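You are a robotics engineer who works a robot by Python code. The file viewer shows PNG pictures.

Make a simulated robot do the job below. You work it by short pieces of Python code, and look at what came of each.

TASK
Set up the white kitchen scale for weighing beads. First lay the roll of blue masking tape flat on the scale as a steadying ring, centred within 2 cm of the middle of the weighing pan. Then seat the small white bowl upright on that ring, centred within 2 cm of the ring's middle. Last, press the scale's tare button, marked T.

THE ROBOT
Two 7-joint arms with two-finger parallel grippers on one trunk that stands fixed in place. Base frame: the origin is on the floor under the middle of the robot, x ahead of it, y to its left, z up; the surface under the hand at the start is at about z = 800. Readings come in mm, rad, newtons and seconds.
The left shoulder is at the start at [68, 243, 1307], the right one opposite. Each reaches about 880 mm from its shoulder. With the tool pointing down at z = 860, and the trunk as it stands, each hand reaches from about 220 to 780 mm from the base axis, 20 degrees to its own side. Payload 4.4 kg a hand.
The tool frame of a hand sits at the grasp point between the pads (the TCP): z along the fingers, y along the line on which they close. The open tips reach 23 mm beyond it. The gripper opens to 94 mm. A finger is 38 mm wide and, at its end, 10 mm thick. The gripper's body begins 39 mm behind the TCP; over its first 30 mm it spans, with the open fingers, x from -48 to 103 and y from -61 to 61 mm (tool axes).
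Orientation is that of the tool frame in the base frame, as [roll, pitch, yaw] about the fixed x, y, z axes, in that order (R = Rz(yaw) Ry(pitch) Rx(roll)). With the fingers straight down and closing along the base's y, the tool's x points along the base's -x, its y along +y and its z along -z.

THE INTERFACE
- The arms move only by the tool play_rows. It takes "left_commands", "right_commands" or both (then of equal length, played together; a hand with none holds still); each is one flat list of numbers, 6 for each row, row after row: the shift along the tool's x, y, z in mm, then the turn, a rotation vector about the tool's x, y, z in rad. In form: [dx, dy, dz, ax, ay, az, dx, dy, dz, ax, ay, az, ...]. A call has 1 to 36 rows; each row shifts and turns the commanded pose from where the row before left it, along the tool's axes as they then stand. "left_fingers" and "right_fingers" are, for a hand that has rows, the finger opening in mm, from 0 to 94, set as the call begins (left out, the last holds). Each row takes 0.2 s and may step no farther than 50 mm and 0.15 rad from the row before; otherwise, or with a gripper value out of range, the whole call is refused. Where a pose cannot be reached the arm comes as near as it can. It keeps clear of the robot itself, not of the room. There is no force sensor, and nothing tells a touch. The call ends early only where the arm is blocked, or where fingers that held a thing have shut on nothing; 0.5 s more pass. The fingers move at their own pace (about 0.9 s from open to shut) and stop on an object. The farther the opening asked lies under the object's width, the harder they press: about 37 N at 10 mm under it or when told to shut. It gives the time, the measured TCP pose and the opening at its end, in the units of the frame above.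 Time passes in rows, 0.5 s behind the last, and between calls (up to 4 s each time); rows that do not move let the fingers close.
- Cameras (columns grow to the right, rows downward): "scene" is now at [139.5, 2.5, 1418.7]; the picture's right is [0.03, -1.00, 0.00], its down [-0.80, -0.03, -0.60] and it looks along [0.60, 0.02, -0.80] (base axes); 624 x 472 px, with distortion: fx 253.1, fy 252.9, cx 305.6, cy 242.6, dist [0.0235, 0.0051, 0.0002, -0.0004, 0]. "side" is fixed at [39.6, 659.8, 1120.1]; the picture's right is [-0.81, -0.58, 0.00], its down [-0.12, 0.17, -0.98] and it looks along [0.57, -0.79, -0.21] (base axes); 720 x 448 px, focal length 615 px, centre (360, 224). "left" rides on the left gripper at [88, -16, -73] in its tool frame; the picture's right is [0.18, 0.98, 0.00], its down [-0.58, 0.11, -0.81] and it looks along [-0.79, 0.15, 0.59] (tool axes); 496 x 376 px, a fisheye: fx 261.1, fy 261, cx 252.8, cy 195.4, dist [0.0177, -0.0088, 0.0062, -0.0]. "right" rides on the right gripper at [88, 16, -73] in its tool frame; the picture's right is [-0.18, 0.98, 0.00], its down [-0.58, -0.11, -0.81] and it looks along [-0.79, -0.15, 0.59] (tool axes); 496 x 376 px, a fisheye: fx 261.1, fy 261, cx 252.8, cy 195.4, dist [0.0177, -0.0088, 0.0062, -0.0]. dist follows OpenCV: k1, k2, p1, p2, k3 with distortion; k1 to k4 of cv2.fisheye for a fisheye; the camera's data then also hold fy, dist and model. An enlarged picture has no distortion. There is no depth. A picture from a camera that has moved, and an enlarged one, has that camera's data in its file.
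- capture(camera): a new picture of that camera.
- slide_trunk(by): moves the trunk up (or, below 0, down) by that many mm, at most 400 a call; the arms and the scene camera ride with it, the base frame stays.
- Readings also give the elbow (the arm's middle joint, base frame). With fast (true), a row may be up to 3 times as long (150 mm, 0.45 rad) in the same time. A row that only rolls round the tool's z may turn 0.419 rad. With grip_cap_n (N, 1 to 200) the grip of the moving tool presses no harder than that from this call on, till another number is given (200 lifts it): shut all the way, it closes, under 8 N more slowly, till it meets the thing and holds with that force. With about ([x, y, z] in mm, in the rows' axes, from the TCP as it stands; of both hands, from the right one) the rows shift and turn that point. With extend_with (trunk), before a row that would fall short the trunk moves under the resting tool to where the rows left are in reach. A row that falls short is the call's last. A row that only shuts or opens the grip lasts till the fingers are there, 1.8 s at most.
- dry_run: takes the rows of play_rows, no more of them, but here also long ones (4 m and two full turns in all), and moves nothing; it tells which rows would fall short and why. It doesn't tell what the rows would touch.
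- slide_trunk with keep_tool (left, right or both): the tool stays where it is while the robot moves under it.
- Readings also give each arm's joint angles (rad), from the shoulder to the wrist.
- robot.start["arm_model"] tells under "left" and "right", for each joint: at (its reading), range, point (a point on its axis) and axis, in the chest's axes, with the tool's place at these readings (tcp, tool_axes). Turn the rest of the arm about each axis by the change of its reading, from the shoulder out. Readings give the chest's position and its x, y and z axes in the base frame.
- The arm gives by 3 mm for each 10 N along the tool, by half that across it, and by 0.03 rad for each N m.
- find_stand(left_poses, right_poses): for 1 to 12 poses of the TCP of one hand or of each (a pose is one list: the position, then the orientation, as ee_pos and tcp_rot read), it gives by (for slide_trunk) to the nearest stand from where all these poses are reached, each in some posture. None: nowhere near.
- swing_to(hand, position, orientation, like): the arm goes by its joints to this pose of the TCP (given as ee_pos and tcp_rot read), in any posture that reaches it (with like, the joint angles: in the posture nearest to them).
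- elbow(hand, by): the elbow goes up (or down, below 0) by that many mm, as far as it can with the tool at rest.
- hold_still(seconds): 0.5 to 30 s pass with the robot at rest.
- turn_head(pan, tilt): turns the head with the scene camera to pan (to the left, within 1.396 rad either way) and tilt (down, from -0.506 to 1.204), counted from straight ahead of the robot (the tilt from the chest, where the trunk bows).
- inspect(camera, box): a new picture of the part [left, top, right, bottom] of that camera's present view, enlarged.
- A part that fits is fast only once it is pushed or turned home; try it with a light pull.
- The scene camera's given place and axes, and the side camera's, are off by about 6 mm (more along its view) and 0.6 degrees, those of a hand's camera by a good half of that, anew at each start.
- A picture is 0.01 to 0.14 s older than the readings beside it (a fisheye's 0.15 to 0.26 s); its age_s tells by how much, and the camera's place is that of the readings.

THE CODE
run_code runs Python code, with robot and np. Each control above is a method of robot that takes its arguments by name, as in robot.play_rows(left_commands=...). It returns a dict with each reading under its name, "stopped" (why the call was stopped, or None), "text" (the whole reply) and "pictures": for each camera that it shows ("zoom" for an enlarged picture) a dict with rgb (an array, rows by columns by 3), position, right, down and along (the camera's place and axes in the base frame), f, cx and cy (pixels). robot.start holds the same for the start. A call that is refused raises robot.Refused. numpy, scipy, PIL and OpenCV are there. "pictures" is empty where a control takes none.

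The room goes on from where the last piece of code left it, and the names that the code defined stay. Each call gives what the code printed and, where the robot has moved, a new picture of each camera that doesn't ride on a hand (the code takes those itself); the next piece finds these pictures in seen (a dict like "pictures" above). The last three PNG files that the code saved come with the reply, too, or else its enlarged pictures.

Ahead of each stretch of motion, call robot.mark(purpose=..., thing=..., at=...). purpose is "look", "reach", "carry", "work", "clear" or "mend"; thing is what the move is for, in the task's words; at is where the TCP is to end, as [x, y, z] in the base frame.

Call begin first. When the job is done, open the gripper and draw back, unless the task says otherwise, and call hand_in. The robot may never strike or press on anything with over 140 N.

Request:
begin()

```text
The code runs in /workdir/runs/start0.
time_s: 0.0
left_ee_pos: [533.7, 309.5, 1040.7]
left_tcp_rot: [3.14, 0.001, 3.141]
left_opening: 94.1
left_joint angles: [0.667, 1.019, -0.642, 1.857, 1.206, -1.707, 0.773]
left_elbow: [268.8, 529.0, 1167.2]
right_ee_pos: [482.5, -180.5, 1122.6]
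right_tcp_rot: [-3.14, 0.0, -3.14]
right_opening: 94.2
right_joint angles: [2.047, 1.0, -2.218, 2.098, -1.292, 0.833, -1.958]
right_elbow: [357.5, -410.0, 1510.6]
trunk travel left (down, up): [-312.0, 77.0]
chest position: [33.3, -0.2, 1303.3]
chest axes: [[0.9999, 0.0, -0.0163], [0.0, 1.0, 0.0], [0.0163, 0.0, 0.9999]]
head pan, tilt: [0.031, 0.929]
at 0 s; pictures: scene, side
```

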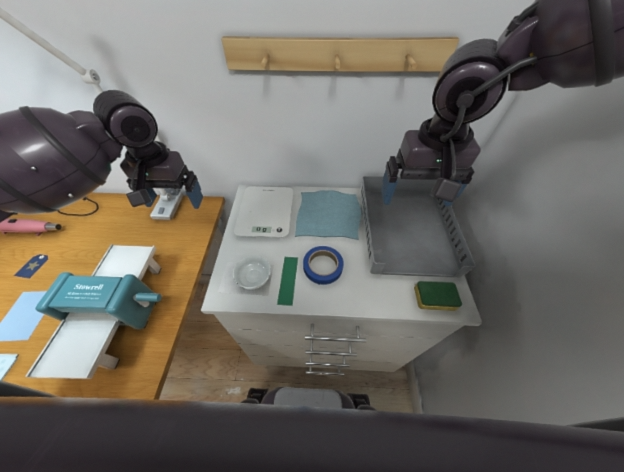

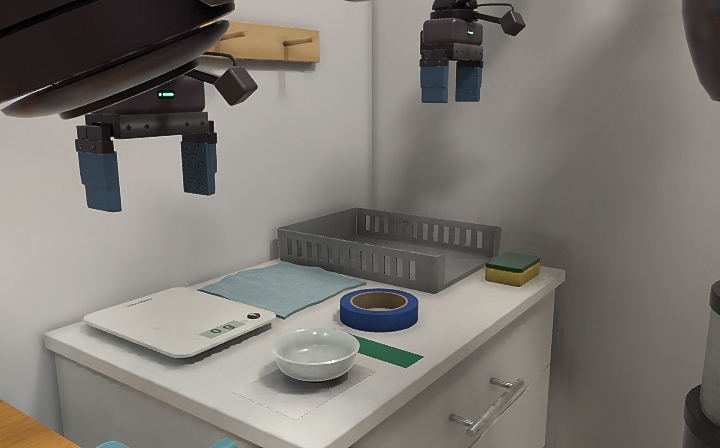

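```python
from PIL import Image
import json
print(robot.start.keys())
for k,v in robot.start['pictures'].items():
    print(k,{a:b for a,b in v.items() if a!='rgb'})
print(robot.start['arm_model'])
Z={}
def zoom(name,cam,box):
    r=robot.inspect(camera=cam,box=box)
    p=r['pictures']['zoom']; Z[name]=p
    Image.fromarray(p['rgb']).save(name+'.png')
    print(name,p['rgb'].shape,{a:b for a,b in p.items() if a!='rgb'})
    return p
zoom('sc_all','scene',[215,175,375,315])
zoom('sc_scale','scene',[224,178,304,246])
zoom('sd_scale','side',[70,265,290,375])
```

```text
dict_keys(['stopped', 'text', 'time_s', 'left_ee_pos', 'left_tcp_rot', 'left_opening', 'left_joint angles', 'left_elbow', 'right_ee_pos', 'right_tcp_rot', 'right_opening', 'right_joint angles', 'right_elbow', 'trunk travel left (down, up)', 'chest position', 'chest axes', 'head pan, tilt', 'pictures', 'arm_model'])
scene {'position': array([ 139.5,    2.5, 1418.7]), 'right': array([ 0.0321, -0.9995,  0.    ]), 'down': array([-0.8007, -0.0257, -0.5985]), 'along': array([ 0.5982,  0.0192, -0.8011]), 'f': 253.1, 'cx': 305.6, 'cy': 242.6, 'fy': 252.9, 'dist': array([ 0.0235,  0.0051,  0.0002, -0.0004,  0.    ]), 'model': 'radial', 'age_s': 0.091}
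right {'position': array([ 393.6, -164.6, 1195. ]), 'right': array([ 0.1837,  0.983 , -0.0014]), 'down': array([ 0.5824, -0.1077,  0.8058]), 'along': array([ 0.7919, -0.1489, -0.5922]), 'f': 261.1, 'cx': 252.8, 'cy': 195.4, 'fy': 261.0, 'dist': array([ 0.0177, -0.0088,  0.0062, -0.    ]), 'model': 'fisheye', 'age_s': 0.176}
left {'position': array([ 446.2,  294.4, 1113.7]), 'right': array([-1.839e-01,  9.830e-01, -7.000e-04]), 'down': array([0.5816, 0.1094, 0.8061]), 'along': array([ 0.7924,  0.1478, -0.5918]), 'f': 261.1, 'cx': 252.8, 'cy': 195.4, 'fy': 261.0, 'dist': array([ 0.0177, -0.0088,  0.0062, -0.    ]), 'model': 'fisheye', 'age_s': 0.187}
side {'position': array([  39.6,  659.8, 1120.1]), 'right': array([-0.8116, -0.5842,  0.    ]), 'down': array([-0.1247,  0.1733, -0.9769]), 'along': array([ 0.5708, -0.7929, -0.2135]), 'f': 615.4, 'cx': 360.0, 'cy': 224.0, 'age_s': 0.098}
{'left': {'at': [0.66741, 1.01945, -0.64141, 1.85668, 1.20637, -1.70711, 0.77353], 'range': [[-1.15192, 2.96706], [-0.40143, 2.56563], [-2.56563, 2.56563], [0.03491, 2.51327], [-2.86234, 2.86234], [-2.00713, 2.00713], [-3.00197, 3.00197]], 'point': [[20.0, 170.8, 0.0], [33.5, 243.4, 4.5], [85.8, 333.7, -37.0], [235.5, 529.1, -132.5], [335.6, 472.6, -127.1], [501.7, 310.0, -92.4], [502.6, 310.0, -147.4]], 'axis': [[0.0, -0.9553, -0.2955], [0.7854, -0.1829, 0.5913], [-0.4656, -0.8041, 0.3697], [-0.1432, -0.3438, -0.9281], [-0.7066, 0.6921, -0.1474], [-0.6985, -0.7156, -0.0112], [-0.0162, 0.0001, 0.9999]], 'slides': [False, False, False, False, False, False, False], 'tcp': [504.3, 310.0, -254.4], 'tool_axes': [[-0.9999, -0.0002, -0.0162], [-0.0002, 1.0, -0.0001], [0.0162, -0.0001, -0.9999]]}, 'right': {'at': [2.04779, 0.99972, -2.21831, 2.09876, -1.29224, 0.83305, -1.95913], 'range': [[-1.15192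, 2.96706], [-0.40143, 2.56563], [-2.56563, 2.56563], [0.03491, 2.51327], [-2.86234, 2.86234], [-2.00713, 2.00713], [-3.00197, 3.00197]], 'point': [[20.0, -170.8, 0.0], [39.4, -235.4, 30.5], [115.8, -292.8, 89.5], [317.1, -411.2, 212.5], [379.6, -341.6, 145.6], [448.0, -180.7, -11.5], [448.9, -180.7, -66.5]], 'axis': [[0.0, -0.9553, 0.2955], [0.4591, -0.2625, -0.8487], [0.6797, -0.5114, 0.5258], [-0.0211, 0.7029, 0.7109], [0.291, 0.6846, -0.6683], [-0.9254, 0.3786, -0.0151], [0.0162, -0.0004, -0.9999]], 'slides': [False, False, False, False, False, False, False], 'tcp': [450.6, -180.7, -173.5], 'tool_axes': [[-0.9999, 0.0, -0.0162], [0.0001, 1.0, -0.0004], [0.0162, -0.0004, -0.9999]]}}
sc_all (471, 624, 3) {'position': array([ 139.5,    2.5, 1418.7]), 'right': array([ 0.0321, -0.9995,  0.    ]), 'down': array([-0.8007, -0.0257, -0.5985]), 'along': array([ 0.5982,  0.0192, -0.8011]), 'f': 852.7, 'cx': 347.2, 'cy': 227.5, 'age_s': 0.091}
sc_scale (471, 624, 3) {'position': array([ 139.5,    2.5, 1418.7]), 'right': array([ 0.0321, -0.9995,  0.    ]), 'down': array([-0.8007, -0.0257, -0.5985]), 'along': array([ 0.5982,  0.0192, -0.8011]), 'f': 1755.1, 'cx': 599.7, 'cy': 447.6, 'age_s': 0.091}
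sd_scale (448, 720, 3) {'position': array([  39.6,  659.8, 1120.1]), 'right': array([-0.8116, -0.5842,  0.    ]), 'down': array([-0.1247,  0.1733, -0.9769]), 'along': array([ 0.5708, -0.7929, -0.2135]), 'f': 2014.2, 'cx': 949.1, 'cy': -90.2, 'age_s': 0.098}
at 0 s; pictures: sc_all.png, sc_scale.png, sd_scale.png
```

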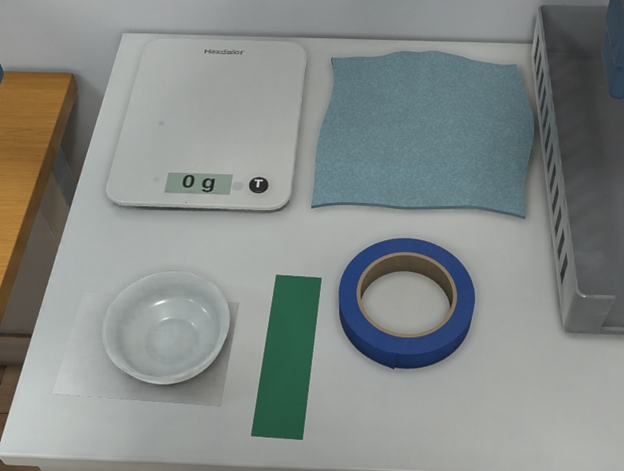

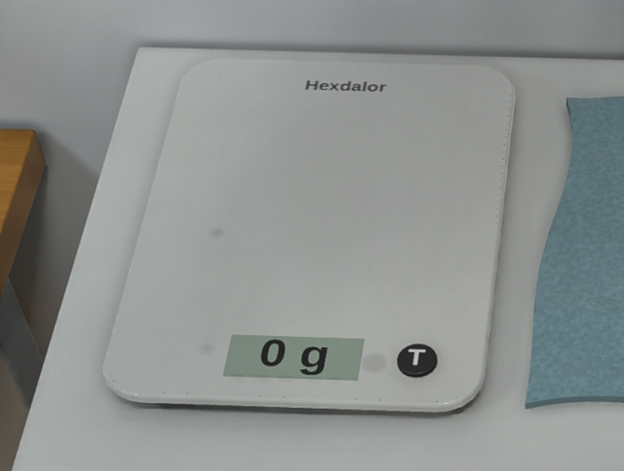

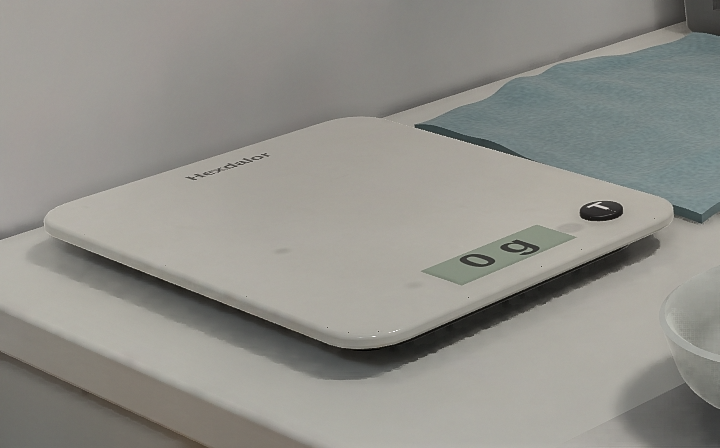

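```python
zoom('sd_bowl','side',[255,315,375,395])
zoom('sd_tape','side',[320,272,440,347])
zoom('sc_bowl','scene',[222,250,282,296])
```

```text
sd_bowl (448, 720, 3) {'position': array([  39.6,  659.8, 1120.1]), 'right': array([-0.8116, -0.5842,  0.    ]), 'down': array([-0.1247,  0.1733, -0.9769]), 'along': array([ 0.5708, -0.7929, -0.2135]), 'f': 3446.4, 'cx': 612.0, 'cy': -509.6, 'age_s': 0.098}
sd_tape (448, 720, 3) {'position': array([  39.6,  659.8, 1120.1]), 'right': array([-0.8116, -0.5842,  0.    ]), 'down': array([-0.1247,  0.1733, -0.9769]), 'along': array([ 0.5708, -0.7929, -0.2135]), 'f': 3676.2, 'cx': 240.5, 'cy': -286.7, 'age_s': 0.098}
sc_bowl (471, 624, 3) {'position': array([ 139.5,    2.5, 1418.7]), 'right': array([ 0.0321, -0.9995,  0.    ]), 'down': array([-0.8007, -0.0257, -0.5985]), 'along': array([ 0.5982,  0.0192, -0.8011]), 'f': 2594.1, 'cx': 859.8, 'cy': -76.0, 'age_s': 0.091}
at 0 s; pictures: sd_bowl.png, sd_tape.png, sc_bowl.png
```

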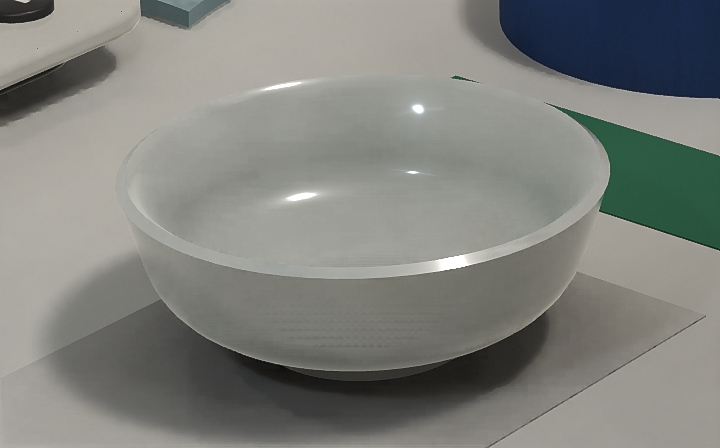

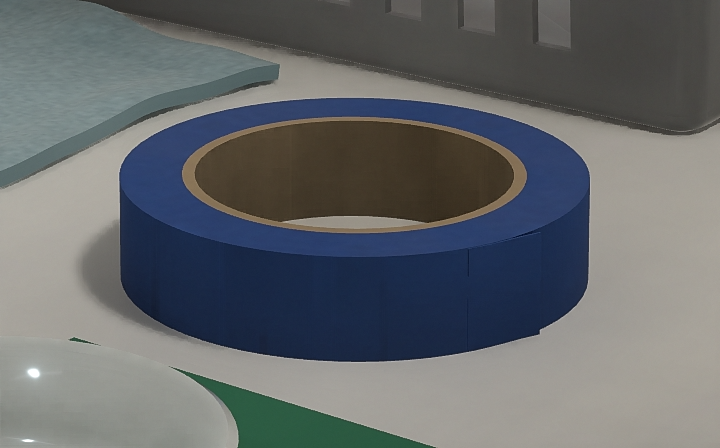

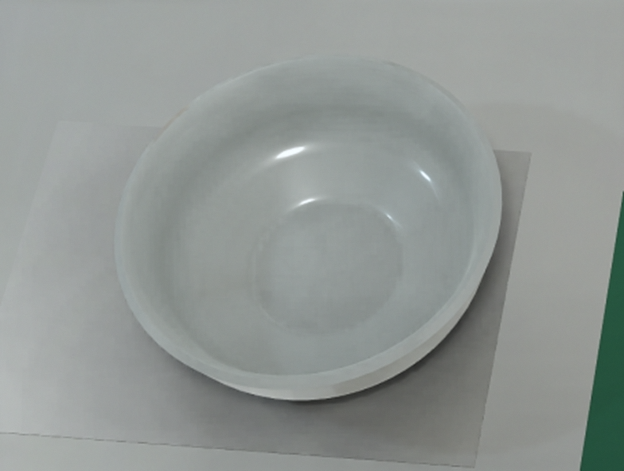

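```python
zoom('sc_tape','scene',[293,240,353,288])
def cap(name,cam):
    r=robot.capture(camera=cam)
    p=r['pictures'][cam]; Z[name]=p
    Image.fromarray(p['rgb']).save(name+'.png')
    return p
cap('l0','left');cap('r0','right')
```

```text
sc_tape (471, 624, 3) {'position': array([ 139.5,    2.5, 1418.7]), 'right': array([ 0.0321, -0.9995,  0.    ]), 'down': array([-0.8007, -0.0257, -0.5985]), 'along': array([ 0.5982,  0.0192, -0.8011]), 'f': 2485.3, 'cx': 141.1, 'cy': 25.2, 'age_s': 0.091}
at 0 s; pictures: sc_tape.png, l0.png, r0.png
```

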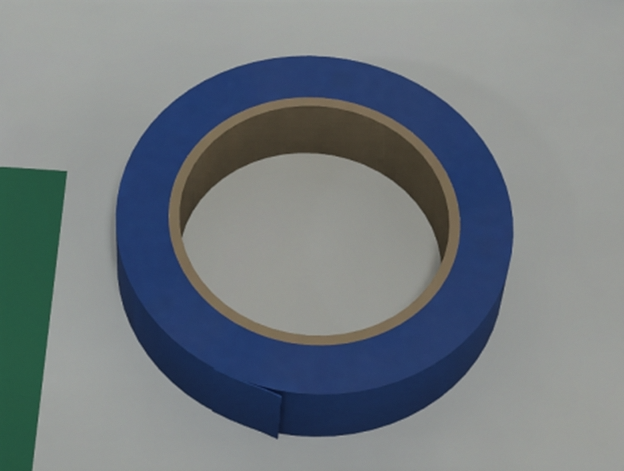

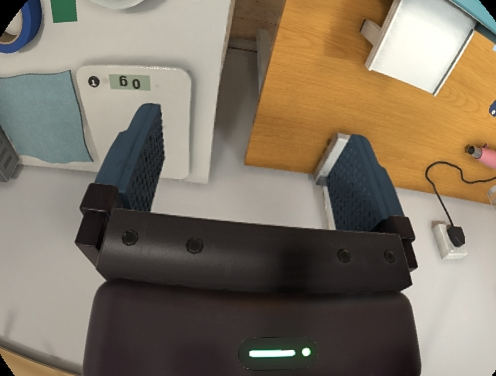

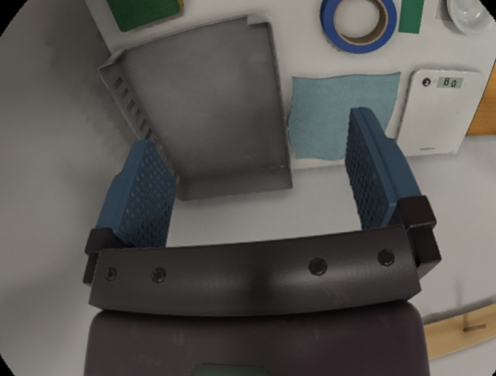

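```python
import cv2
from scipy.optimize import least_squares
from scipy.spatial.transform import Rotation as Rot
np.set_printoptions(precision=2,suppress=True)
def ray(p,uv):
    u,v=uv
    if p.get('model')=='fisheye':
        K=np.array([[p['f'],0,p['cx']],[0,p['fy'],p['cy']],[0,0,1]])
        x,y=cv2.fisheye.undistortPoints(np.array([[[u,v]]],float),K,np.array(p['dist'],float))[0,0]
    elif p.get('model')=='radial':
        K=np.array([[p['f'],0,p['cx']],[0,p['fy'],p['cy']],[0,0,1]])
        x,y=cv2.undistortPoints(np.array([[[u,v]]],float),K,np.array(p['dist'],float))[0,0]
    else:
        x,y=(u-p['cx'])/p['f'],(v-p['cy'])/p['f']
    d=x*p['right']+y*p['down']+p['along']
    return np.array(p['position']),d/np.linalg.norm(d)
def proj(p,X):
    X=np.atleast_2d(X)-p['position']
    c=np.c_[X@p['right'],X@p['down'],X@p['along']]
    if p.get('model')=='fisheye':
        K=np.array([[p['f'],0,p['cx']],[0,p['fy'],p['cy']],[0,0,1]])
        return cv2.fisheye.projectPoints(c[None],np.zeros(3),np.zeros(3),K,np.array(p['dist'],float))[0][0]
    if p.get('model')=='radial':
        K=np.array([[p['f'],0,p['cx']],[0,p['fy'],p['cy']],[0,0,1]])
        return cv2.projectPoints(c,np.zeros(3),np.zeros(3),K,np.array(p['dist'],float))[0][:,0]
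    return np.c_[p['cx']+p['f']*c[:,0]/c[:,2],p['cy']+p['f']*c[:,1]/c[:,2]]
def onz(n,uv,z):
    o,d=ray(Z[n],uv); return o+d*(z-o[2])/d[2]
def tri(*obs):
    A=np.zeros((3,3));b=np.zeros(3);rs=[ray(Z[n],uv) for n,uv in obs]
    for o,d in rs:
        M=np.eye(3)-np.outer(d,d);A+=M;b+=M@o
    X=np.linalg.solve(A,b)
    return X,[round(float(np.linalg.norm(np.cross(X-o,d))),1) for o,d in rs]
Z['scene0']=robot.start['pictures']['scene'];Z['side0']=robot.start['pictures']['side']
print('T',tri(('sc_scale',(417.5,358.5)),('sd_scale',(601,208))))
print('T4',tri(('sc_scale',(417.5,358.5)),('sd_scale',(601,208)),('l0',(94,82)),('r0',(426.5,82))))
print('spot',tri(('sc_scale',(217,233)),('sd_scale',(283,251))))
print('disp FL',tri(('sc_scale',(231,335)),('sd_scale',(420,271))))
print('disp NL',tri(('sc_scale',(223,376)),('sd_scale',(463,285))))
print('disp NR',tri(('sc_scale',(359,380)),('sd_scale',(576,236))))
print('disp FR',tri(('sc_scale',(364,339)),('sd_scale',(536,224))))
print('green FR',tri(('sc_tape',(67,171)),('sd_tape',(73,338))))
print('green NR',tri(('sc_all',(303,439)),('side0',(424,356))))
print('green NL',tri(('sc_all',(251,436)),('side0',(406,368))))
print('sheet NR',tri(('sc_bowl',(475,467)),('sd_bowl',(705,316))))
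def fitc(obs,x0,zfix=None):
    def res(x):
        z=x[2] if zfix is None else zfix
        return [np.linalg.norm(onz(n,uv,z)[:2]-x[:2])-x[3] for n,pts in obs for uv in pts]
    s=least_squares(res,x0); return s.x,np.abs(s.fun).max()
tape_o=[('sc_tape',[(310,56),(117,215),(513,230),(320,394)]),('sd_tape',[(120,177),(590,178),(355,97),(355,257)])]
tape_i=[('sc_tape',[(310,106),(180,215),(449,225),(318,336)]),('sd_tape',[(195,174),(514,175),(355,121),(355,228)])]
print('tape outer',fitc(tape_o,[530,-30,825,55]))
print('tape inner',fitc(tape_i,[530,-30,825,38]))
bowl_o=[('sc_bowl',[(335,56),(114,245),(502,200),(290,389),(160,133),(450,95),(460,318),(170,355)]),('sd_bowl',[(117,185),(610,168),(360,74),(350,279)])]
print('bowl',fitc(bowl_o,[500,150,835,48]))
for o in (tape_o,tape_i,bowl_o):
    for k in o:
        for z in (820,830,840):
            print(k[0],z,fitc([k],[530,0,z,50],z))
```

```text
T (array([628.79,  97.19, 819.41]), [4.1, 4.1])
T4 (array([625.4 , 102.13, 819.03]), [7.5, 4.2, 5.8, 4.1])
spot (array([705.25, 199.02, 815.68]), [4.1, 4.1])
disp FL (array([641.99, 182.3 , 816.71]), [4.1, 4.1])
disp NL (array([617.86, 181.91, 816.85]), [4.4, 4.4])
disp NR (array([617.75, 122.12, 817.31]), [3.8, 3.8])
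disp FR (array([640.99, 122.44, 817.47]), [4.0, 4.0])
green FR (array([541.17,  35.88, 800.39]), [4.6, 4.6])
green NR (array([392.52,  42.79, 801.67]), [5.4, 5.4])
green NL (array([394.  ,  82.57, 800.8 ]), [5.4, 5.4])
sheet NR (array([418.23, 108.64, 799.99]), [5.4, 5.4])
tape outer (array([513.07, -36.24, 823.62,  56.52]), np.float64(5.041173022837569))
tape inner (array([513.06, -36.17, 823.56,  38.38]), np.float64(4.988764733068116))
bowl (array([474.19, 154.72, 832.7 ,  50.49]), np.float64(6.718083303190767))
sc_tape 820 (array([520.15, -34.64, 820.  ,  56.39]), np.float64(0.2062185578827851))
sc_tape 830 (array([513.8 , -34.02, 833.74,  55.45]), np.float64(0.20277153353445954))
sc_tape 840 (array([507.44, -33.4 , 843.8 ,  54.51]), np.float64(0.19932730933997078))
sd_tape 820 (array([513.93, -46.58, 820.  ,  57.47]), np.float64(0.4140934403828638))
sd_tape 830 (array([498.12, -23.04, 775.35,  55.55]), np.float64(0.40029459476635765))
sd_tape 840 (array([482.32,   0.49, 897.45,  53.64]), np.float64(0.3864887669715884))
sc_tape 820 (array([520.03, -34.56, 820.  ,  38.37]), np.float64(0.18357952046925874))
sc_tape 830 (array([513.67, -33.94, 830.01,  37.72]), np.float64(0.18051319966823343))
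sc_tape 840 (array([507.32, -33.32, 840.  ,  37.08]), np.float64(0.1774428385304816))
sd_tape 820 (array([513.84, -46.36, 820.  ,  38.76]), np.float64(0.0056432918441160496))
sd_tape 830 (array([498.04, -22.83, 830.  ,  37.47]), np.float64(0.005455242917960845))
sd_tape 840 (array([482.23,   0.7 , 840.  ,  36.18]), np.float64(0.005267186354622311))
sc_bowl 820 (array([484.93, 159.68, 791.38,  51.2 ]), np.float64(1.0326479554925712))
sc_bowl 830 (array([ 479.16,  157.06, 1075.13,   50.34]), np.float64(1.0154466325262845))
sc_bowl 840 (array([473.39, 154.43, 811.89,  49.49]), np.float64(0.9981962040791501))
sd_bowl 820 (array([486.63, 129.71, 818.12,  53.32]), np.float64(0.7368615312275679))
sd_bowl 830 (array([471.74, 147.38, 830.  ,  51.55]), np.float64(0.7123228105562518))
sd_bowl 840 (array([456.84, 165.04, 900.34,  49.77]), np.float64(0.6877877765684843))
at 0 s; pictures: none, as the robot has not moved
```

```python
zoom('l0_scale','left',[40,0,210,130])
zoom('r0_scale','right',[385,55,496,165])
zoom('r0_tape','right',[310,0,440,80])
```

```text
l0_scale (496, 496, 3) {'position': array([ 446.2,  294.4, 1113.7]), 'right': array([-0.18,  0.98, -0.  ]), 'down': array([0.58, 0.11, 0.81]), 'along': array([ 0.79,  0.15, -0.59]), 'f': 403.2, 'cx': 563.8, 'cy': 558.9, 'age_s': 0.187}
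r0_scale (496, 496, 3) {'position': array([ 393.6, -164.6, 1195. ]), 'right': array([ 0.18,  0.98, -0.  ]), 'down': array([ 0.58, -0.11,  0.81]), 'along': array([ 0.79, -0.15, -0.59]), 'f': 505.7, 'cx': -280.6, 'cy': 504.1, 'age_s': 0.176}
r0_tape (496, 496, 3) {'position': array([ 393.6, -164.6, 1195. ]), 'right': array([ 0.18,  0.98, -0.  ]), 'down': array([ 0.58, -0.11,  0.81]), 'along': array([ 0.79, -0.15, -0.59]), 'f': 557.8, 'cx': -132.7, 'cy': 709.8, 'age_s': 0.176}
at 0 s; pictures: l0_scale.png, r0_scale.png, r0_tape.png
```

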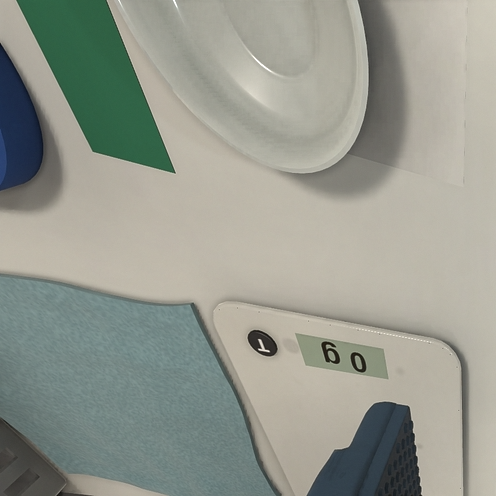

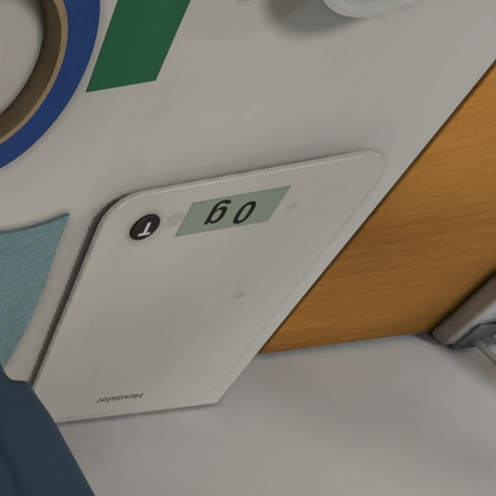

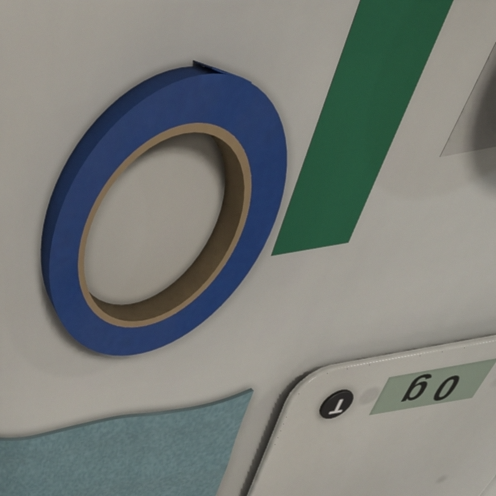

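```python
np.set_printoptions(precision=3,suppress=True)
def camof(n):
    if n.startswith('sc'):return 'scene'
    if n.startswith('sd') or n.startswith('side'):return 'side'
    return 'left' if n[0]=='l' else 'right'
CAMS=['scene','side','left','right']
OFF={c:np.zeros(6) for c in CAMS}
def corr(n,off=None):
    p=dict(Z[n]);o=(off or OFF)[camof(n)]
    M=np.c_[p['right'],p['down'],p['along']]
    U,_,Vt=np.linalg.svd(M);M=U@Vt
    p['position']=p['position']+M@o[:3]
    M=M@Rot.from_rotvec(o[3:]).as_matrix()
    p['right'],p['down'],p['along']=M.T
    return p
PTS={
'T':[('sc_scale',(417.5,358.5)),('sd_scale',(601,208)),('l0_scale',(262,344)),('r0_scale',(145.5,226.5)),('r0_tape',(337,404))],
'spot':[('sc_scale',(217,233)),('sd_scale',(283,251)),('r0_scale',(240.5,295))],
'dFL':[('sc_scale',(231,335)),('sd_scale',(420,271)),('l0_scale',(389,379)),('r0_scale',(268,221))],
'dNL':[('sc_scale',(223,376)),('sd_scale',(463,285)),('l0_scale',(383,348)),('r0_scale',(291,185))],
'dNR':[('sc_scale',(359,380)),('sd_scale',(576,236)),('l0_scale',(295,333)),('r0_scale',(193,203)),('r0_tape',(389,378))],
'dFR':[('sc_scale',(364,339)),('sd_scale',(536,224)),('l0_scale',(306,365)),('r0_scale',(175,237)),('r0_tape',(370,415))],
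'gFR':[('sc_tape',(67,171)),('sd_tape',(71,338)),('l0_scale',(92,151)),('r0_scale',(86,92)),('r0_tape',(271.5,255.5))],
'gFL':[('sc_all',(275.5,274.5)),('l0_scale',(176,173)),('r0_scale',(156,80.5)),('r0_tape',(348.5,242.5))],
'gNR':[('sc_all',(303,439)),('side0',(424,356))],
'gNL':[('sc_all',(251,436)),('side0',(406,368))],
'shNR':[('sc_bowl',(475,467)),('sd_bowl',(705,316))],
'shFR':[('sc_bowl',(531,152)),('r0_tape',(441,156))],
'shFL':[('sc_bowl',(57,121)),('l0_scale',(464,187))],
}
PLANES={'table':['gFR','gFL','gNR','gNL','shNR','shFR','shFL'],'pan':['spot','dFL','dNL','dNR','dFR']}
def ba():
    names=list(PTS)
    X0=np.array([tri(*PTS[k])[0] for k in names])
    def res(x):
        off={c:x[6*i:6*i+6]*[1,1,1,.001,.001,.001] for i,c in enumerate(CAMS)}
        X=x[24:].reshape(-1,3);r=[]
        cache={}
        for k,P in zip(names,X):
            for n,uv in PTS[k]:
                if n not in cache: cache[n]=corr(n,off)
                o,d=ray(cache[n],uv)
                r+=list(np.cross(P-o,d)/(1.0 if n=='side0' else 0.5))
        for c in CAMS:
            s=1 if c in('scene','side') else .55
            r+=list(off[c]/(s*np.array([4,4,6,.007,.007,.007])))
        for pl,ks in PLANES.items():
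            z=np.array([X[names.index(k),2] for k in ks]);r+=list((z-z.mean())/.3)
        return np.array(r)
    s=least_squares(res,np.r_[np.zeros(24),X0.ravel()])
    for i,c in enumerate(CAMS): OFF[c]=s.x[6*i:6*i+6]*[1,1,1,.001,.001,.001];print(c,OFF[c])
    W=dict(zip(names,s.x[24:].reshape(-1,3)))
    for k in W:print(k,W[k])
    print('cost',s.cost,len(s.fun),np.abs(s.fun).max())
    return W
W=ba()
def onz(n,uv,z):
    o,d=ray(corr(n),uv); return o+d*(z-o[2])/d[2]
def tri(*obs):
    A=np.zeros((3,3));b=np.zeros(3);rs=[ray(corr(n),uv) for n,uv in obs]
    for o,d in rs:
        M=np.eye(3)-np.outer(d,d);A+=M;b+=M@o
    X=np.linalg.solve(A,b)
    return X,[round(float(np.linalg.norm(np.cross(X-o,d))),1) for o,d in rs]
print('tape outer',fitc(tape_o,[530,-30,825,55]))
print('tape inner',fitc(tape_i,[530,-30,825,38]))
print('bowl',fitc(bowl_o,[500,150,835,48]))
zp=W['spot'][2]
for uv in [(184,80),(104,365),(230,58),(480,64),(515,95),(485,380),(140,398),(440,406)]:
    print(uv,onz('sc_scale',uv,zp))
zt=W['gFR'][2]
for n,uv in [('sc_scale',(138,47)),('sc_scale',(620,60)),('sc_all',(2,455)),('scene0',(480,323))]: print('table',onz(n,uv,zt))
print('tray',tri(('scene0',(372,262)),('side0',(443,259))),tri(('scene0',(364,177)),('side0',(278,228))))
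```

```text
scene [-0.961  3.442 -4.312 -0.005 -0.006 -0.006]
side [-3.475  0.555  0.777 -0.003 -0.002  0.006]
left [-0.88  -0.364 -1.909 -0.    -0.001  0.   ]
right [ 0.401  0.68   1.564 -0.001  0.     0.   ]
T [624.733 104.81  817.523]
spot [698.616 207.209 815.971]
dFL [636.845 190.186 816.054]
dNL [612.869 189.699 816.055]
dNR [613.406 130.059 816.102]
dFR [636.88  130.291 816.126]
gFR [538.975  42.552 797.591]
gFL [540.588  82.996 797.529]
gNR [390.859  48.394 797.633]
gNL [391.738  88.571 797.607]
shNR [415.437 115.054 797.562]
shFR [510.644 111.619 797.62 ]
shFL [516.054 246.591 797.587]
cost 7.584874450979399 171 0.8688110240381177
tape outer (array([510.003, -29.907, 822.222,  56.095]), np.float64(0.259492509746174))
tape inner (array([509.967, -29.825, 822.177,  38.007]), np.float64(0.3621250877980273))
bowl (array([467.711, 160.523, 833.245,  50.137]), np.float64(1.0374854911217852))
(184, 80) [803.529 241.886 815.971]
(104, 365) [617.259 243.719 815.971]
(230, 58) [820.916 221.325 815.971]
(480, 64) [821.288  92.956 815.971]
(515, 95) [798.904  73.506 815.971]
(485, 380) [615.342  74.1   815.971]
(140, 398) [599.412 224.109 815.971]
(440, 406) [600.11   92.551 815.971]
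table [848.573 278.224 797.591]
table [848.15   22.185 797.591]
table [369.169 275.797 797.591]
table [ 366.085 -413.489  797.591]
tray (array([ 482.069, -154.581,  863.106]), [6.9, 6.9]) (array([ 831.036, -165.559,  861.578]), [0.5, 0.5])
at 0 s; pictures: none, as the robot has not moved
```

```python
bc=fitc([bowl_o[1]],[468,160,833.2,50],833.2)[0];print(bc)
sil=[(117,187),(128,222),(140,260),(160,298),(200,337),(260,361),(360,371),(610,170),(600,210),(585,255),(565,292),(530,326),(470,353)]
for z in np.arange(799,834,2.):
    print(z,round(min(np.linalg.norm(onz('sd_bowl',uv,z)[:2]-bc[:2]) for uv in sil),1))
print('foot',np.linalg.norm(onz('sd_bowl',(362,381),797.8)[:2]-bc[:2]))
zoom('sd_fing','side',[60,100,240,220])
zoom('sd_fing_r','side',[400,35,505,110])
zoom('sd_btn','side',[225,298,285,336])
# check of the side camera against the fingers
for h in('left','right'):
    P=np.array(robot.start[h+'_ee_pos'])
    n='sd_fing' if h=='left' else 'sd_fing_r'
    im=Z[n]['rgb'].copy()
    for sx in(-19,19):
        for sy in(-57,-47,47,57):
            u,v=proj(corr(n),P+[sx,sy,-23])[0];cv2.circle(im,(int(round(u)),int(round(v))),2,(255,0,0),-1)
    Image.fromarray(im).save(n+'.png')
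```

```text
[ 468.054  160.566 -137.03    50.427]
799.0 20.7
801.0 24.6
803.0 28.6
805.0 32.5
807.0 36.5
809.0 40.0
811.0 42.1
813.0 43.4
815.0 44.7
817.0 45.2
819.0 46.1
821.0 46.8
823.0 47.9
825.0 47.9
827.0 48.2
829.0 48.7
831.0 49.7
833.0 49.9
foot 22.576567585495937
sd_fing (448, 720, 3) {'position': array([  39.6,  659.8, 1120.1]), 'right': array([-0.812, -0.584,  0.   ]), 'down': array([-0.125,  0.173, -0.977]), 'along': array([ 0.571, -0.793, -0.213]), 'f': 2297.6, 'cx': 1144.0, 'cy': 462.9, 'age_s': 0.098}
sd_fing_r (448, 720, 3) {'position': array([  39.6,  659.8, 1120.1]), 'right': array([-0.812, -0.584,  0.   ]), 'down': array([-0.125,  0.173, -0.977]), 'along': array([ 0.571, -0.793, -0.213]), 'f': 3676.2, 'cx': -192.5, 'cy': 1129.0, 'age_s': 0.098}
sd_btn (448, 720, 3) {'position': array([  39.6,  659.8, 1120.1]), 'right': array([-0.812, -0.584,  0.   ]), 'down': array([-0.125,  0.173, -0.977]), 'along': array([ 0.571, -0.793, -0.213]), 'f': 7255.7, 'cx': 1597.9, 'cy': -872.4, 'age_s': 0.098}
at 0 s; pictures: sd_btn.png, sd_fing.png, sd_fing_r.png
```

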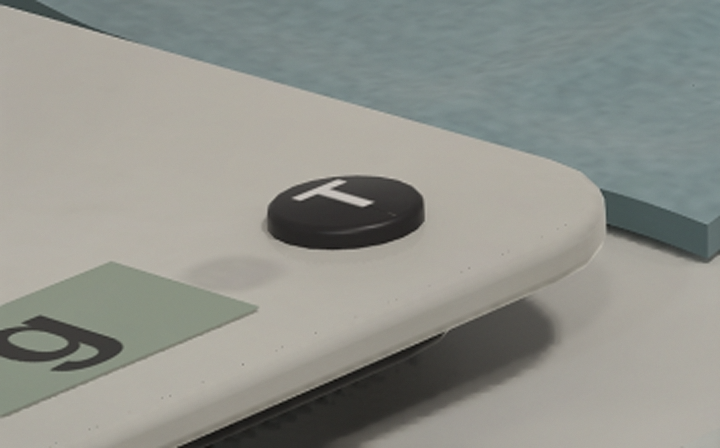

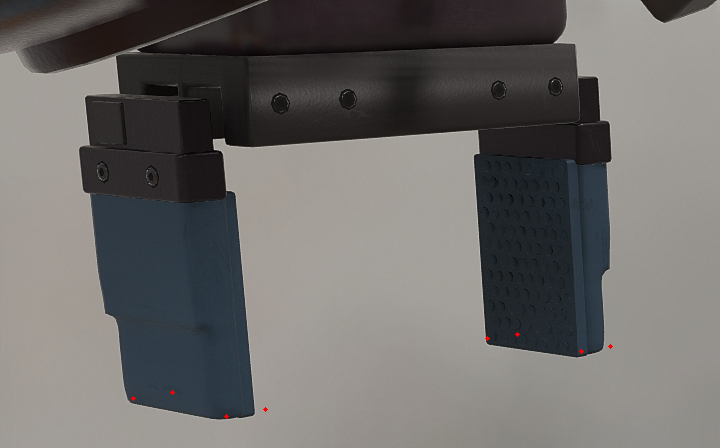

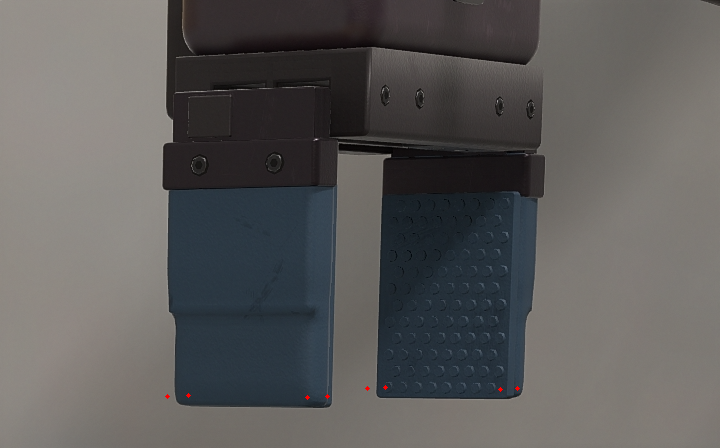

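```python
RD=Rot.from_matrix(np.diag([-1.,1,-1]))
CMD={'p':np.array(robot.start['left_ee_pos'],float),'R':Rot.from_euler('xyz',robot.start['left_tcp_rot'])}
def rows_of(poses,p=None,R=None):
    p=CMD['p'] if p is None else p;R=CMD['R'] if R is None else R;out=[]
    for q,S in poses:
        q=np.array(q,float)
        out+=list(R.inv().apply(q-p))+list((R.inv()*S).as_rotvec());p,R=q,S
    return [float(v) for v in out]
def bez(ctrl,R1=None,n=10,rot_span=(0,1)):
    from math import comb
    C=np.array([CMD['p']]+[np.array(c,float) for c in ctrl]);k=len(C)-1
    t=np.linspace(0,1,400)
    P=sum(comb(k,i)*((1-t)**(k-i)*t**i)[:,None]*C[i] for i in range(k+1))
    s=np.r_[0,np.cumsum(np.linalg.norm(np.diff(P,axis=0),axis=1))];s/=s[-1]
    R0=CMD['R'];R1=R0 if R1 is None else R1;w=(R0.inv()*R1).as_rotvec();out=[]
    for i in range(1,n+1):
        u=.5-.5*np.cos(np.pi*i/n)
        a=np.clip((u-rot_span[0])/(rot_span[1]-rot_span[0]),0,1)
        out.append((np.array([np.interp(u,s,P[:,j]) for j in range(3)]),R0*Rot.from_rotvec(w*a)))
    return out
def play(poses,**kw):
    global last
    last=robot.play_rows(left_commands=rows_of(poses),**kw)
    CMD['p'],CMD['R']=np.array(poses[-1][0],float),poses[-1][1]
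    print('stopped',last['stopped'],'cmd',CMD['p'],'pos',last['left_ee_pos'],last['left_tcp_rot'],'open',last['left_opening'],'elbow',last['left_elbow'],last['left_joint angles'])
    return last
RB=Rot.from_euler('x',-16,degrees=True)*RD
print(RB.apply([0,0,1]))
route=[([510,15,880],RD),([510,15,828],RD),([510,15,890],RD),([716,203,890],RD),([716,203,846],RD),([716,203,910],RD),([468,225,900],RB),([468,209,843],RB),([468,209,930],RB),([716,207,930],RB),([716,207,875],RB),([716,220,930],RB),([625,105,900],RD),([625,105,840],RD)]
print(robot.dry_run(left_commands=rows_of(route))['text'])
```

```text
[ 0.    -0.276 -0.961]
every row is in reach
at 0 s; pictures: scene, side
```

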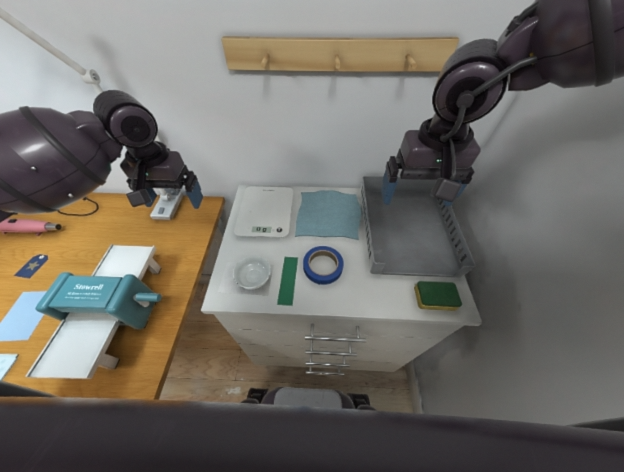

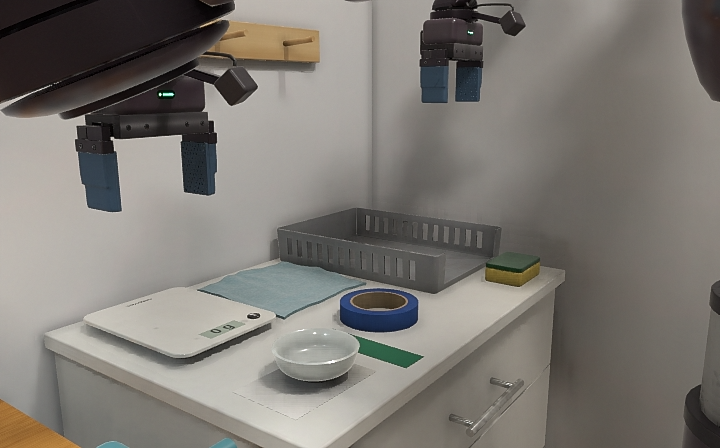

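```python
robot.mark(purpose='reach',thing='roll of blue masking tape',at=[510,15,828])
play(bez([[512,40,1010],[510,15,872]],RD,n=14),left_fingers=46)
p=cap('l1','left')
zoom('l1_tape','left',[60,20,340,240])
zoom('sd_1','side',[300,230,460,345])
```

```text
stopped None cmd [510.  15. 872.] pos [510.9, 14.9, 873.6] [3.14, 0.001, 3.141] open 45.8 elbow [332.5, 312.2, 1053.1] [0.756, 0.353, -1.023, 1.513, 0.808, -1.583, 1.105]
l1_tape (496, 496, 3) {'position': array([421.2,  -1.7, 946.3]), 'right': array([-0.184,  0.983,  0.002]), 'down': array([0.582, 0.107, 0.806]), 'along': array([ 0.792,  0.149, -0.592]), 'f': 325.8, 'cx': 362.3, 'cy': 378.5, 'age_s': 0.184}
sd_1 (448, 720, 3) {'position': array([  39.6,  659.8, 1120.1]), 'right': array([-0.812, -0.584,  0.   ]), 'down': array([-0.125,  0.173, -0.977]), 'along': array([ 0.571, -0.793, -0.213]), 'f': 2397.5, 'cx': 282.1, 'cy': -23.4, 'age_s': 0.096}
at 3 s; pictures: scene, side, l1.png, l1_tape.png, sd_1.png
```

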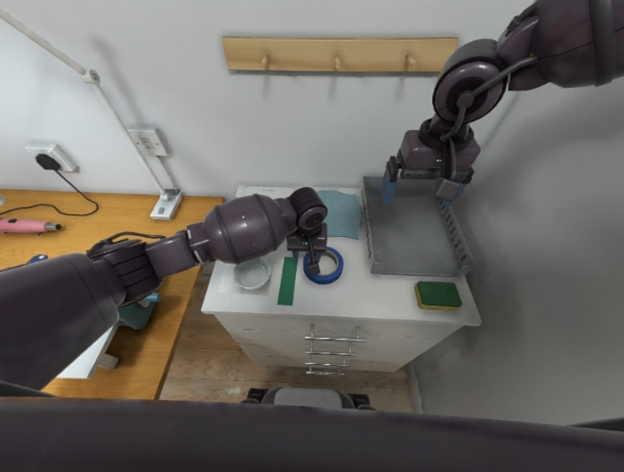

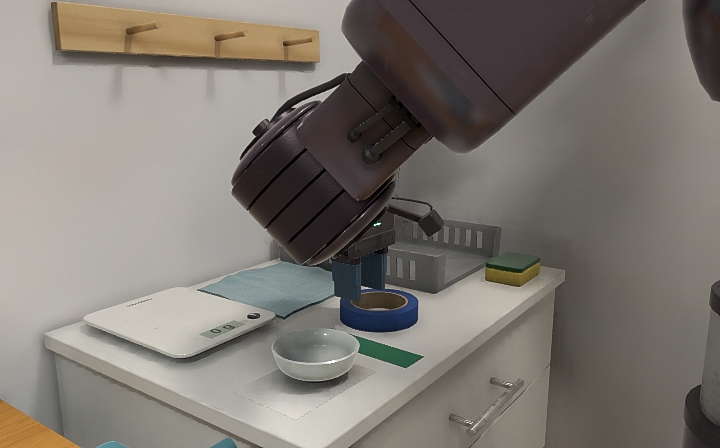

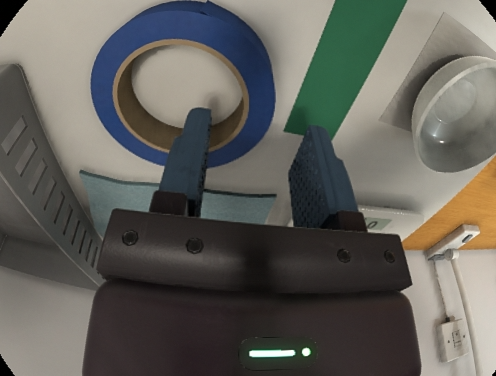

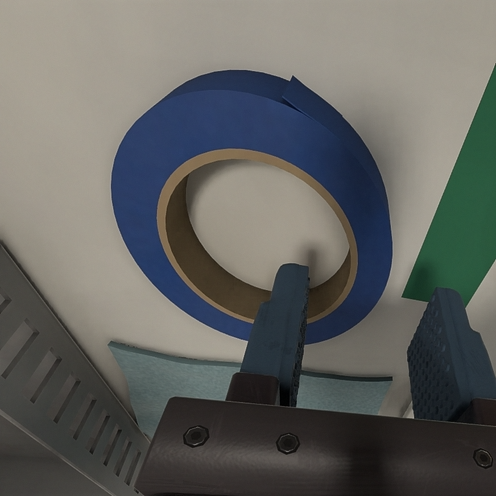

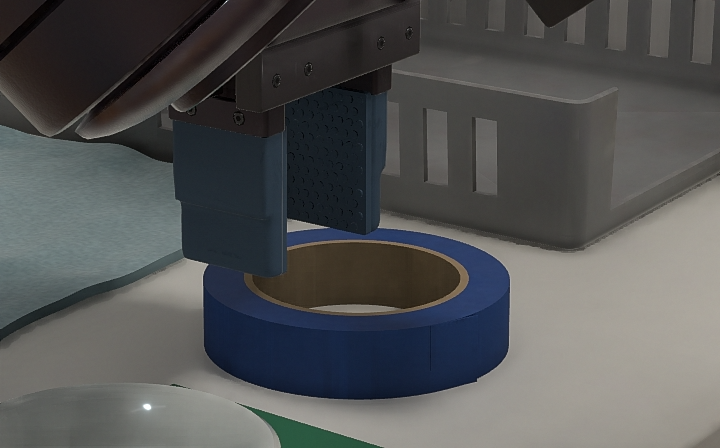

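```python
ti=[('l1_tape',[(166,222),(232,159),(349,250),(183,178),(305,182),(190,279),(240,317),(330,305)])]
for z in (822,823,824,825,826): print(z,fitc(ti,[510,-30,z,38],z))
print(onz('l1_tape',(402,297),799.5),W['gFR'])
print(tri(('l1_tape',(402,297)),('l0_scale',(92,151)),('r0_tape',(271.5,255.5))))
bl=[('l1',[(412,125),(420,92),(445,64),(475,56),(420,160),(450,173),(480,166)])]
for z in (833,835,837): print(z,fitc(bl,[468,160,z,50],z))
P=np.array(last['left_ee_pos'])
for n in('sd_1','l1_tape'):
    im=Z[n]['rgb'].copy()
    for sx in(-19,19):
        for sy in(-33,-23,23,33):
            u,v=proj(corr(n),P+[sx,sy,-23])[0];cv2.circle(im,(int(round(u)),int(round(v))),2,(255,0,0),-1)
    Image.fromarray(im).save(n+'_o.png')
```

```text
822 (array([509.247, -29.908, 822.   ,  37.971]), np.float64(1.2041474291752792))
823 (array([508.531, -29.692, 823.   ,  37.668]), np.float64(1.1945249882270659))
824 (array([507.815, -29.476, 824.   ,  37.364]), np.float64(1.1849401979641954))
825 (array([507.098, -29.26 , 817.441,  37.061]), np.float64(1.1752638315439654))
826 (array([506.382, -29.045, 826.   ,  36.758]), np.float64(1.1656892739601545))
[536.01   42.063 799.5  ] [538.975  42.552 797.591]
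(array([538.643,  42.547, 797.422]), [0.8, 0.5, 0.4])
833 (array([461.617, 158.027, 832.075,  56.088]), np.float64(4.51054378053324))
835 (array([460.881, 155.207, 857.742,  55.106]), np.float64(4.431637890113919))
837 (array([ 460.146,  152.387, 3757.529,   54.123]), np.float64(4.352486651863991))
at 3 s; pictures: sd_1_o.png, l1_tape_o.png
```

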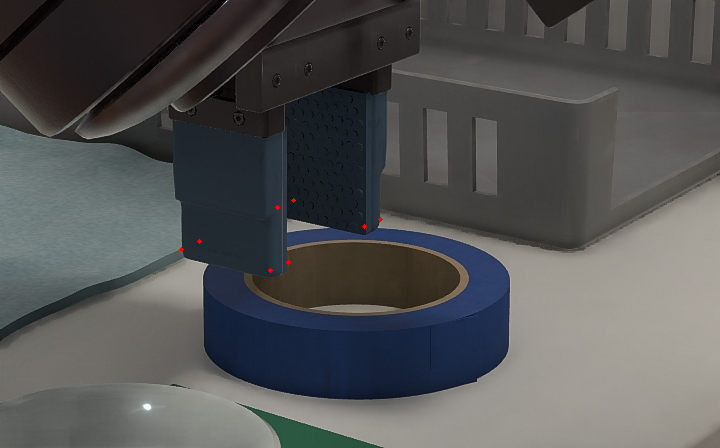

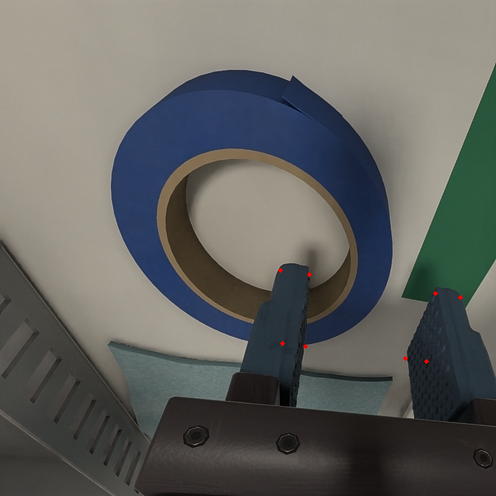

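```python
play(bez([[509.5,14.6,827.5]],RD,n=4))
play([(CMD['p'],CMD['R'])],left_fingers=0)
G_tape=np.array(last['left_ee_pos'])
cap('l2','left')
zoom('sd_2','side',[300,230,460,345])
```

```text
stopped None cmd [509.5  14.6 827.5] pos [510.0, 15.7, 827.2] [3.14, 0.001, 3.141] open 45.8 elbow [326.6, 303.2, 1040.2] [0.731, 0.326, -1.065, 1.41, 0.778, -1.485, 1.073]
stopped None cmd [509.5  14.6 827.5] pos [510.2, 15.5, 827.2] [3.14, 0.001, 3.141] open 21.5 elbow [327.1, 306.0, 1041.5] [0.731, 0.326, -1.065, 1.41, 0.778, -1.485, 1.073]
sd_2 (448, 720, 3) {'position': array([  39.6,  659.8, 1120.1]), 'right': array([-0.812, -0.584,  0.   ]), 'down': array([-0.125,  0.173, -0.977]), 'along': array([ 0.571, -0.793, -0.213]), 'f': 2397.5, 'cx': 282.1, 'cy': -23.4, 'age_s': 0.07}
at 6 s; pictures: scene, side, l2.png, sd_2.png
```

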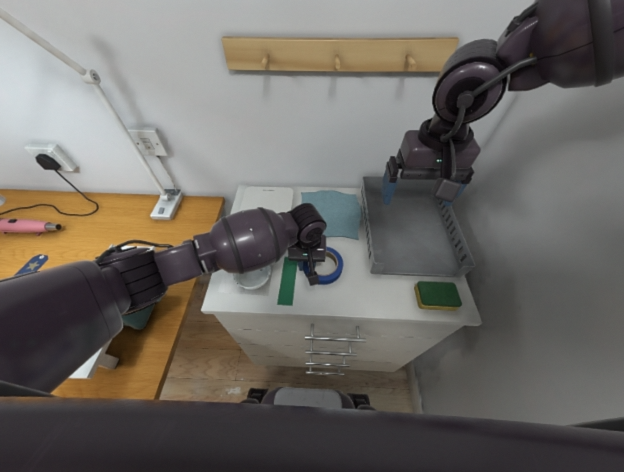

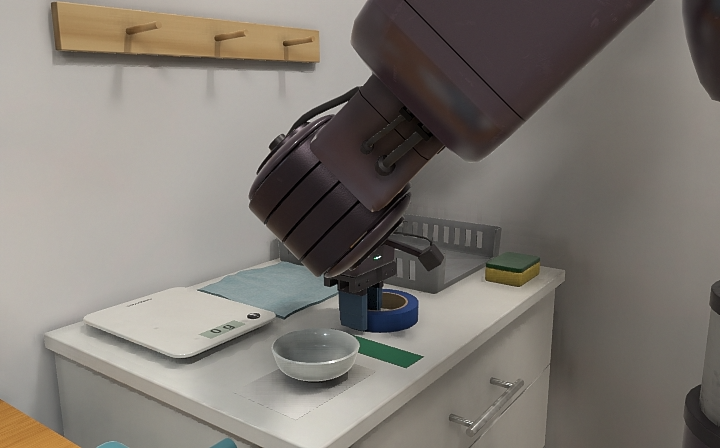

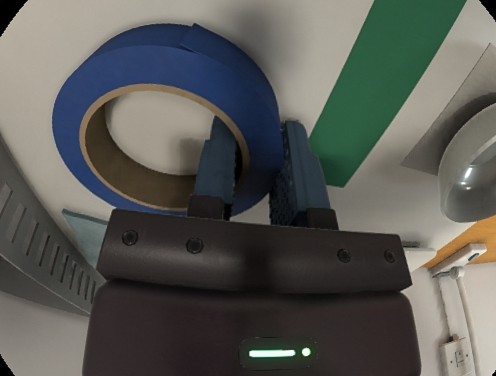

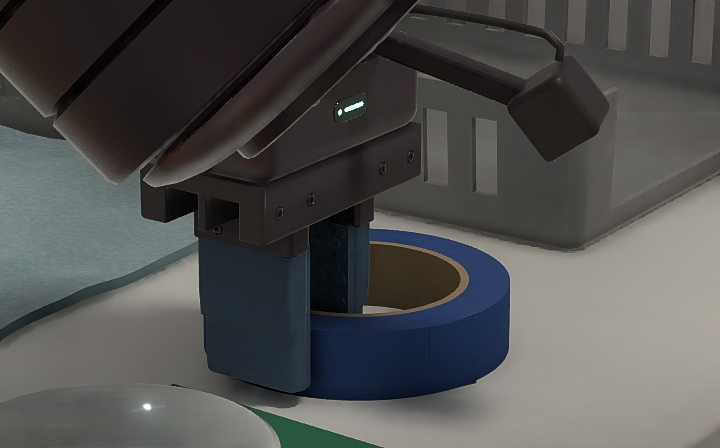

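```python
robot.mark(purpose='carry',thing='roll of blue masking tape',at=[713,203.5,845.5])
play(bez([[509.5,14.6,925],[713,203.5,930],[713,203.5,857]],RD,n=14))
cap('l3','left')
zoom('sd_3','side',[70,240,290,375])
zoom('sc_3','scene',[224,170,304,246])
```

```text
stopped None cmd [713.  203.5 857. ] pos [712.4, 203.3, 858.0] [3.14, 0.001, 3.141] open 21.4 elbow [396.9, 295.8, 1129.2] [1.0, 0.36, -0.883, 0.62, 1.021, -1.299, 0.361]
sd_3 (448, 720, 3) {'position': array([  39.6,  659.8, 1120.1]), 'right': array([-0.812, -0.584,  0.   ]), 'down': array([-0.125,  0.173, -0.977]), 'along': array([ 0.571, -0.793, -0.213]), 'f': 2014.2, 'cx': 949.1, 'cy': -49.3, 'age_s': 0.101}
sc_3 (471, 624, 3) {'position': array([ 139.6,    2.5, 1418.7]), 'right': array([ 0.032, -1.   ,  0.   ]), 'down': array([-0.801, -0.026, -0.598]), 'along': array([ 0.598,  0.019, -0.801]), 'f': 1570.8, 'cx': 569.5, 'cy': 450.1, 'age_s': 0.094}
at 9 s; pictures: scene, side, l3.png, sd_3.png, sc_3.png
```

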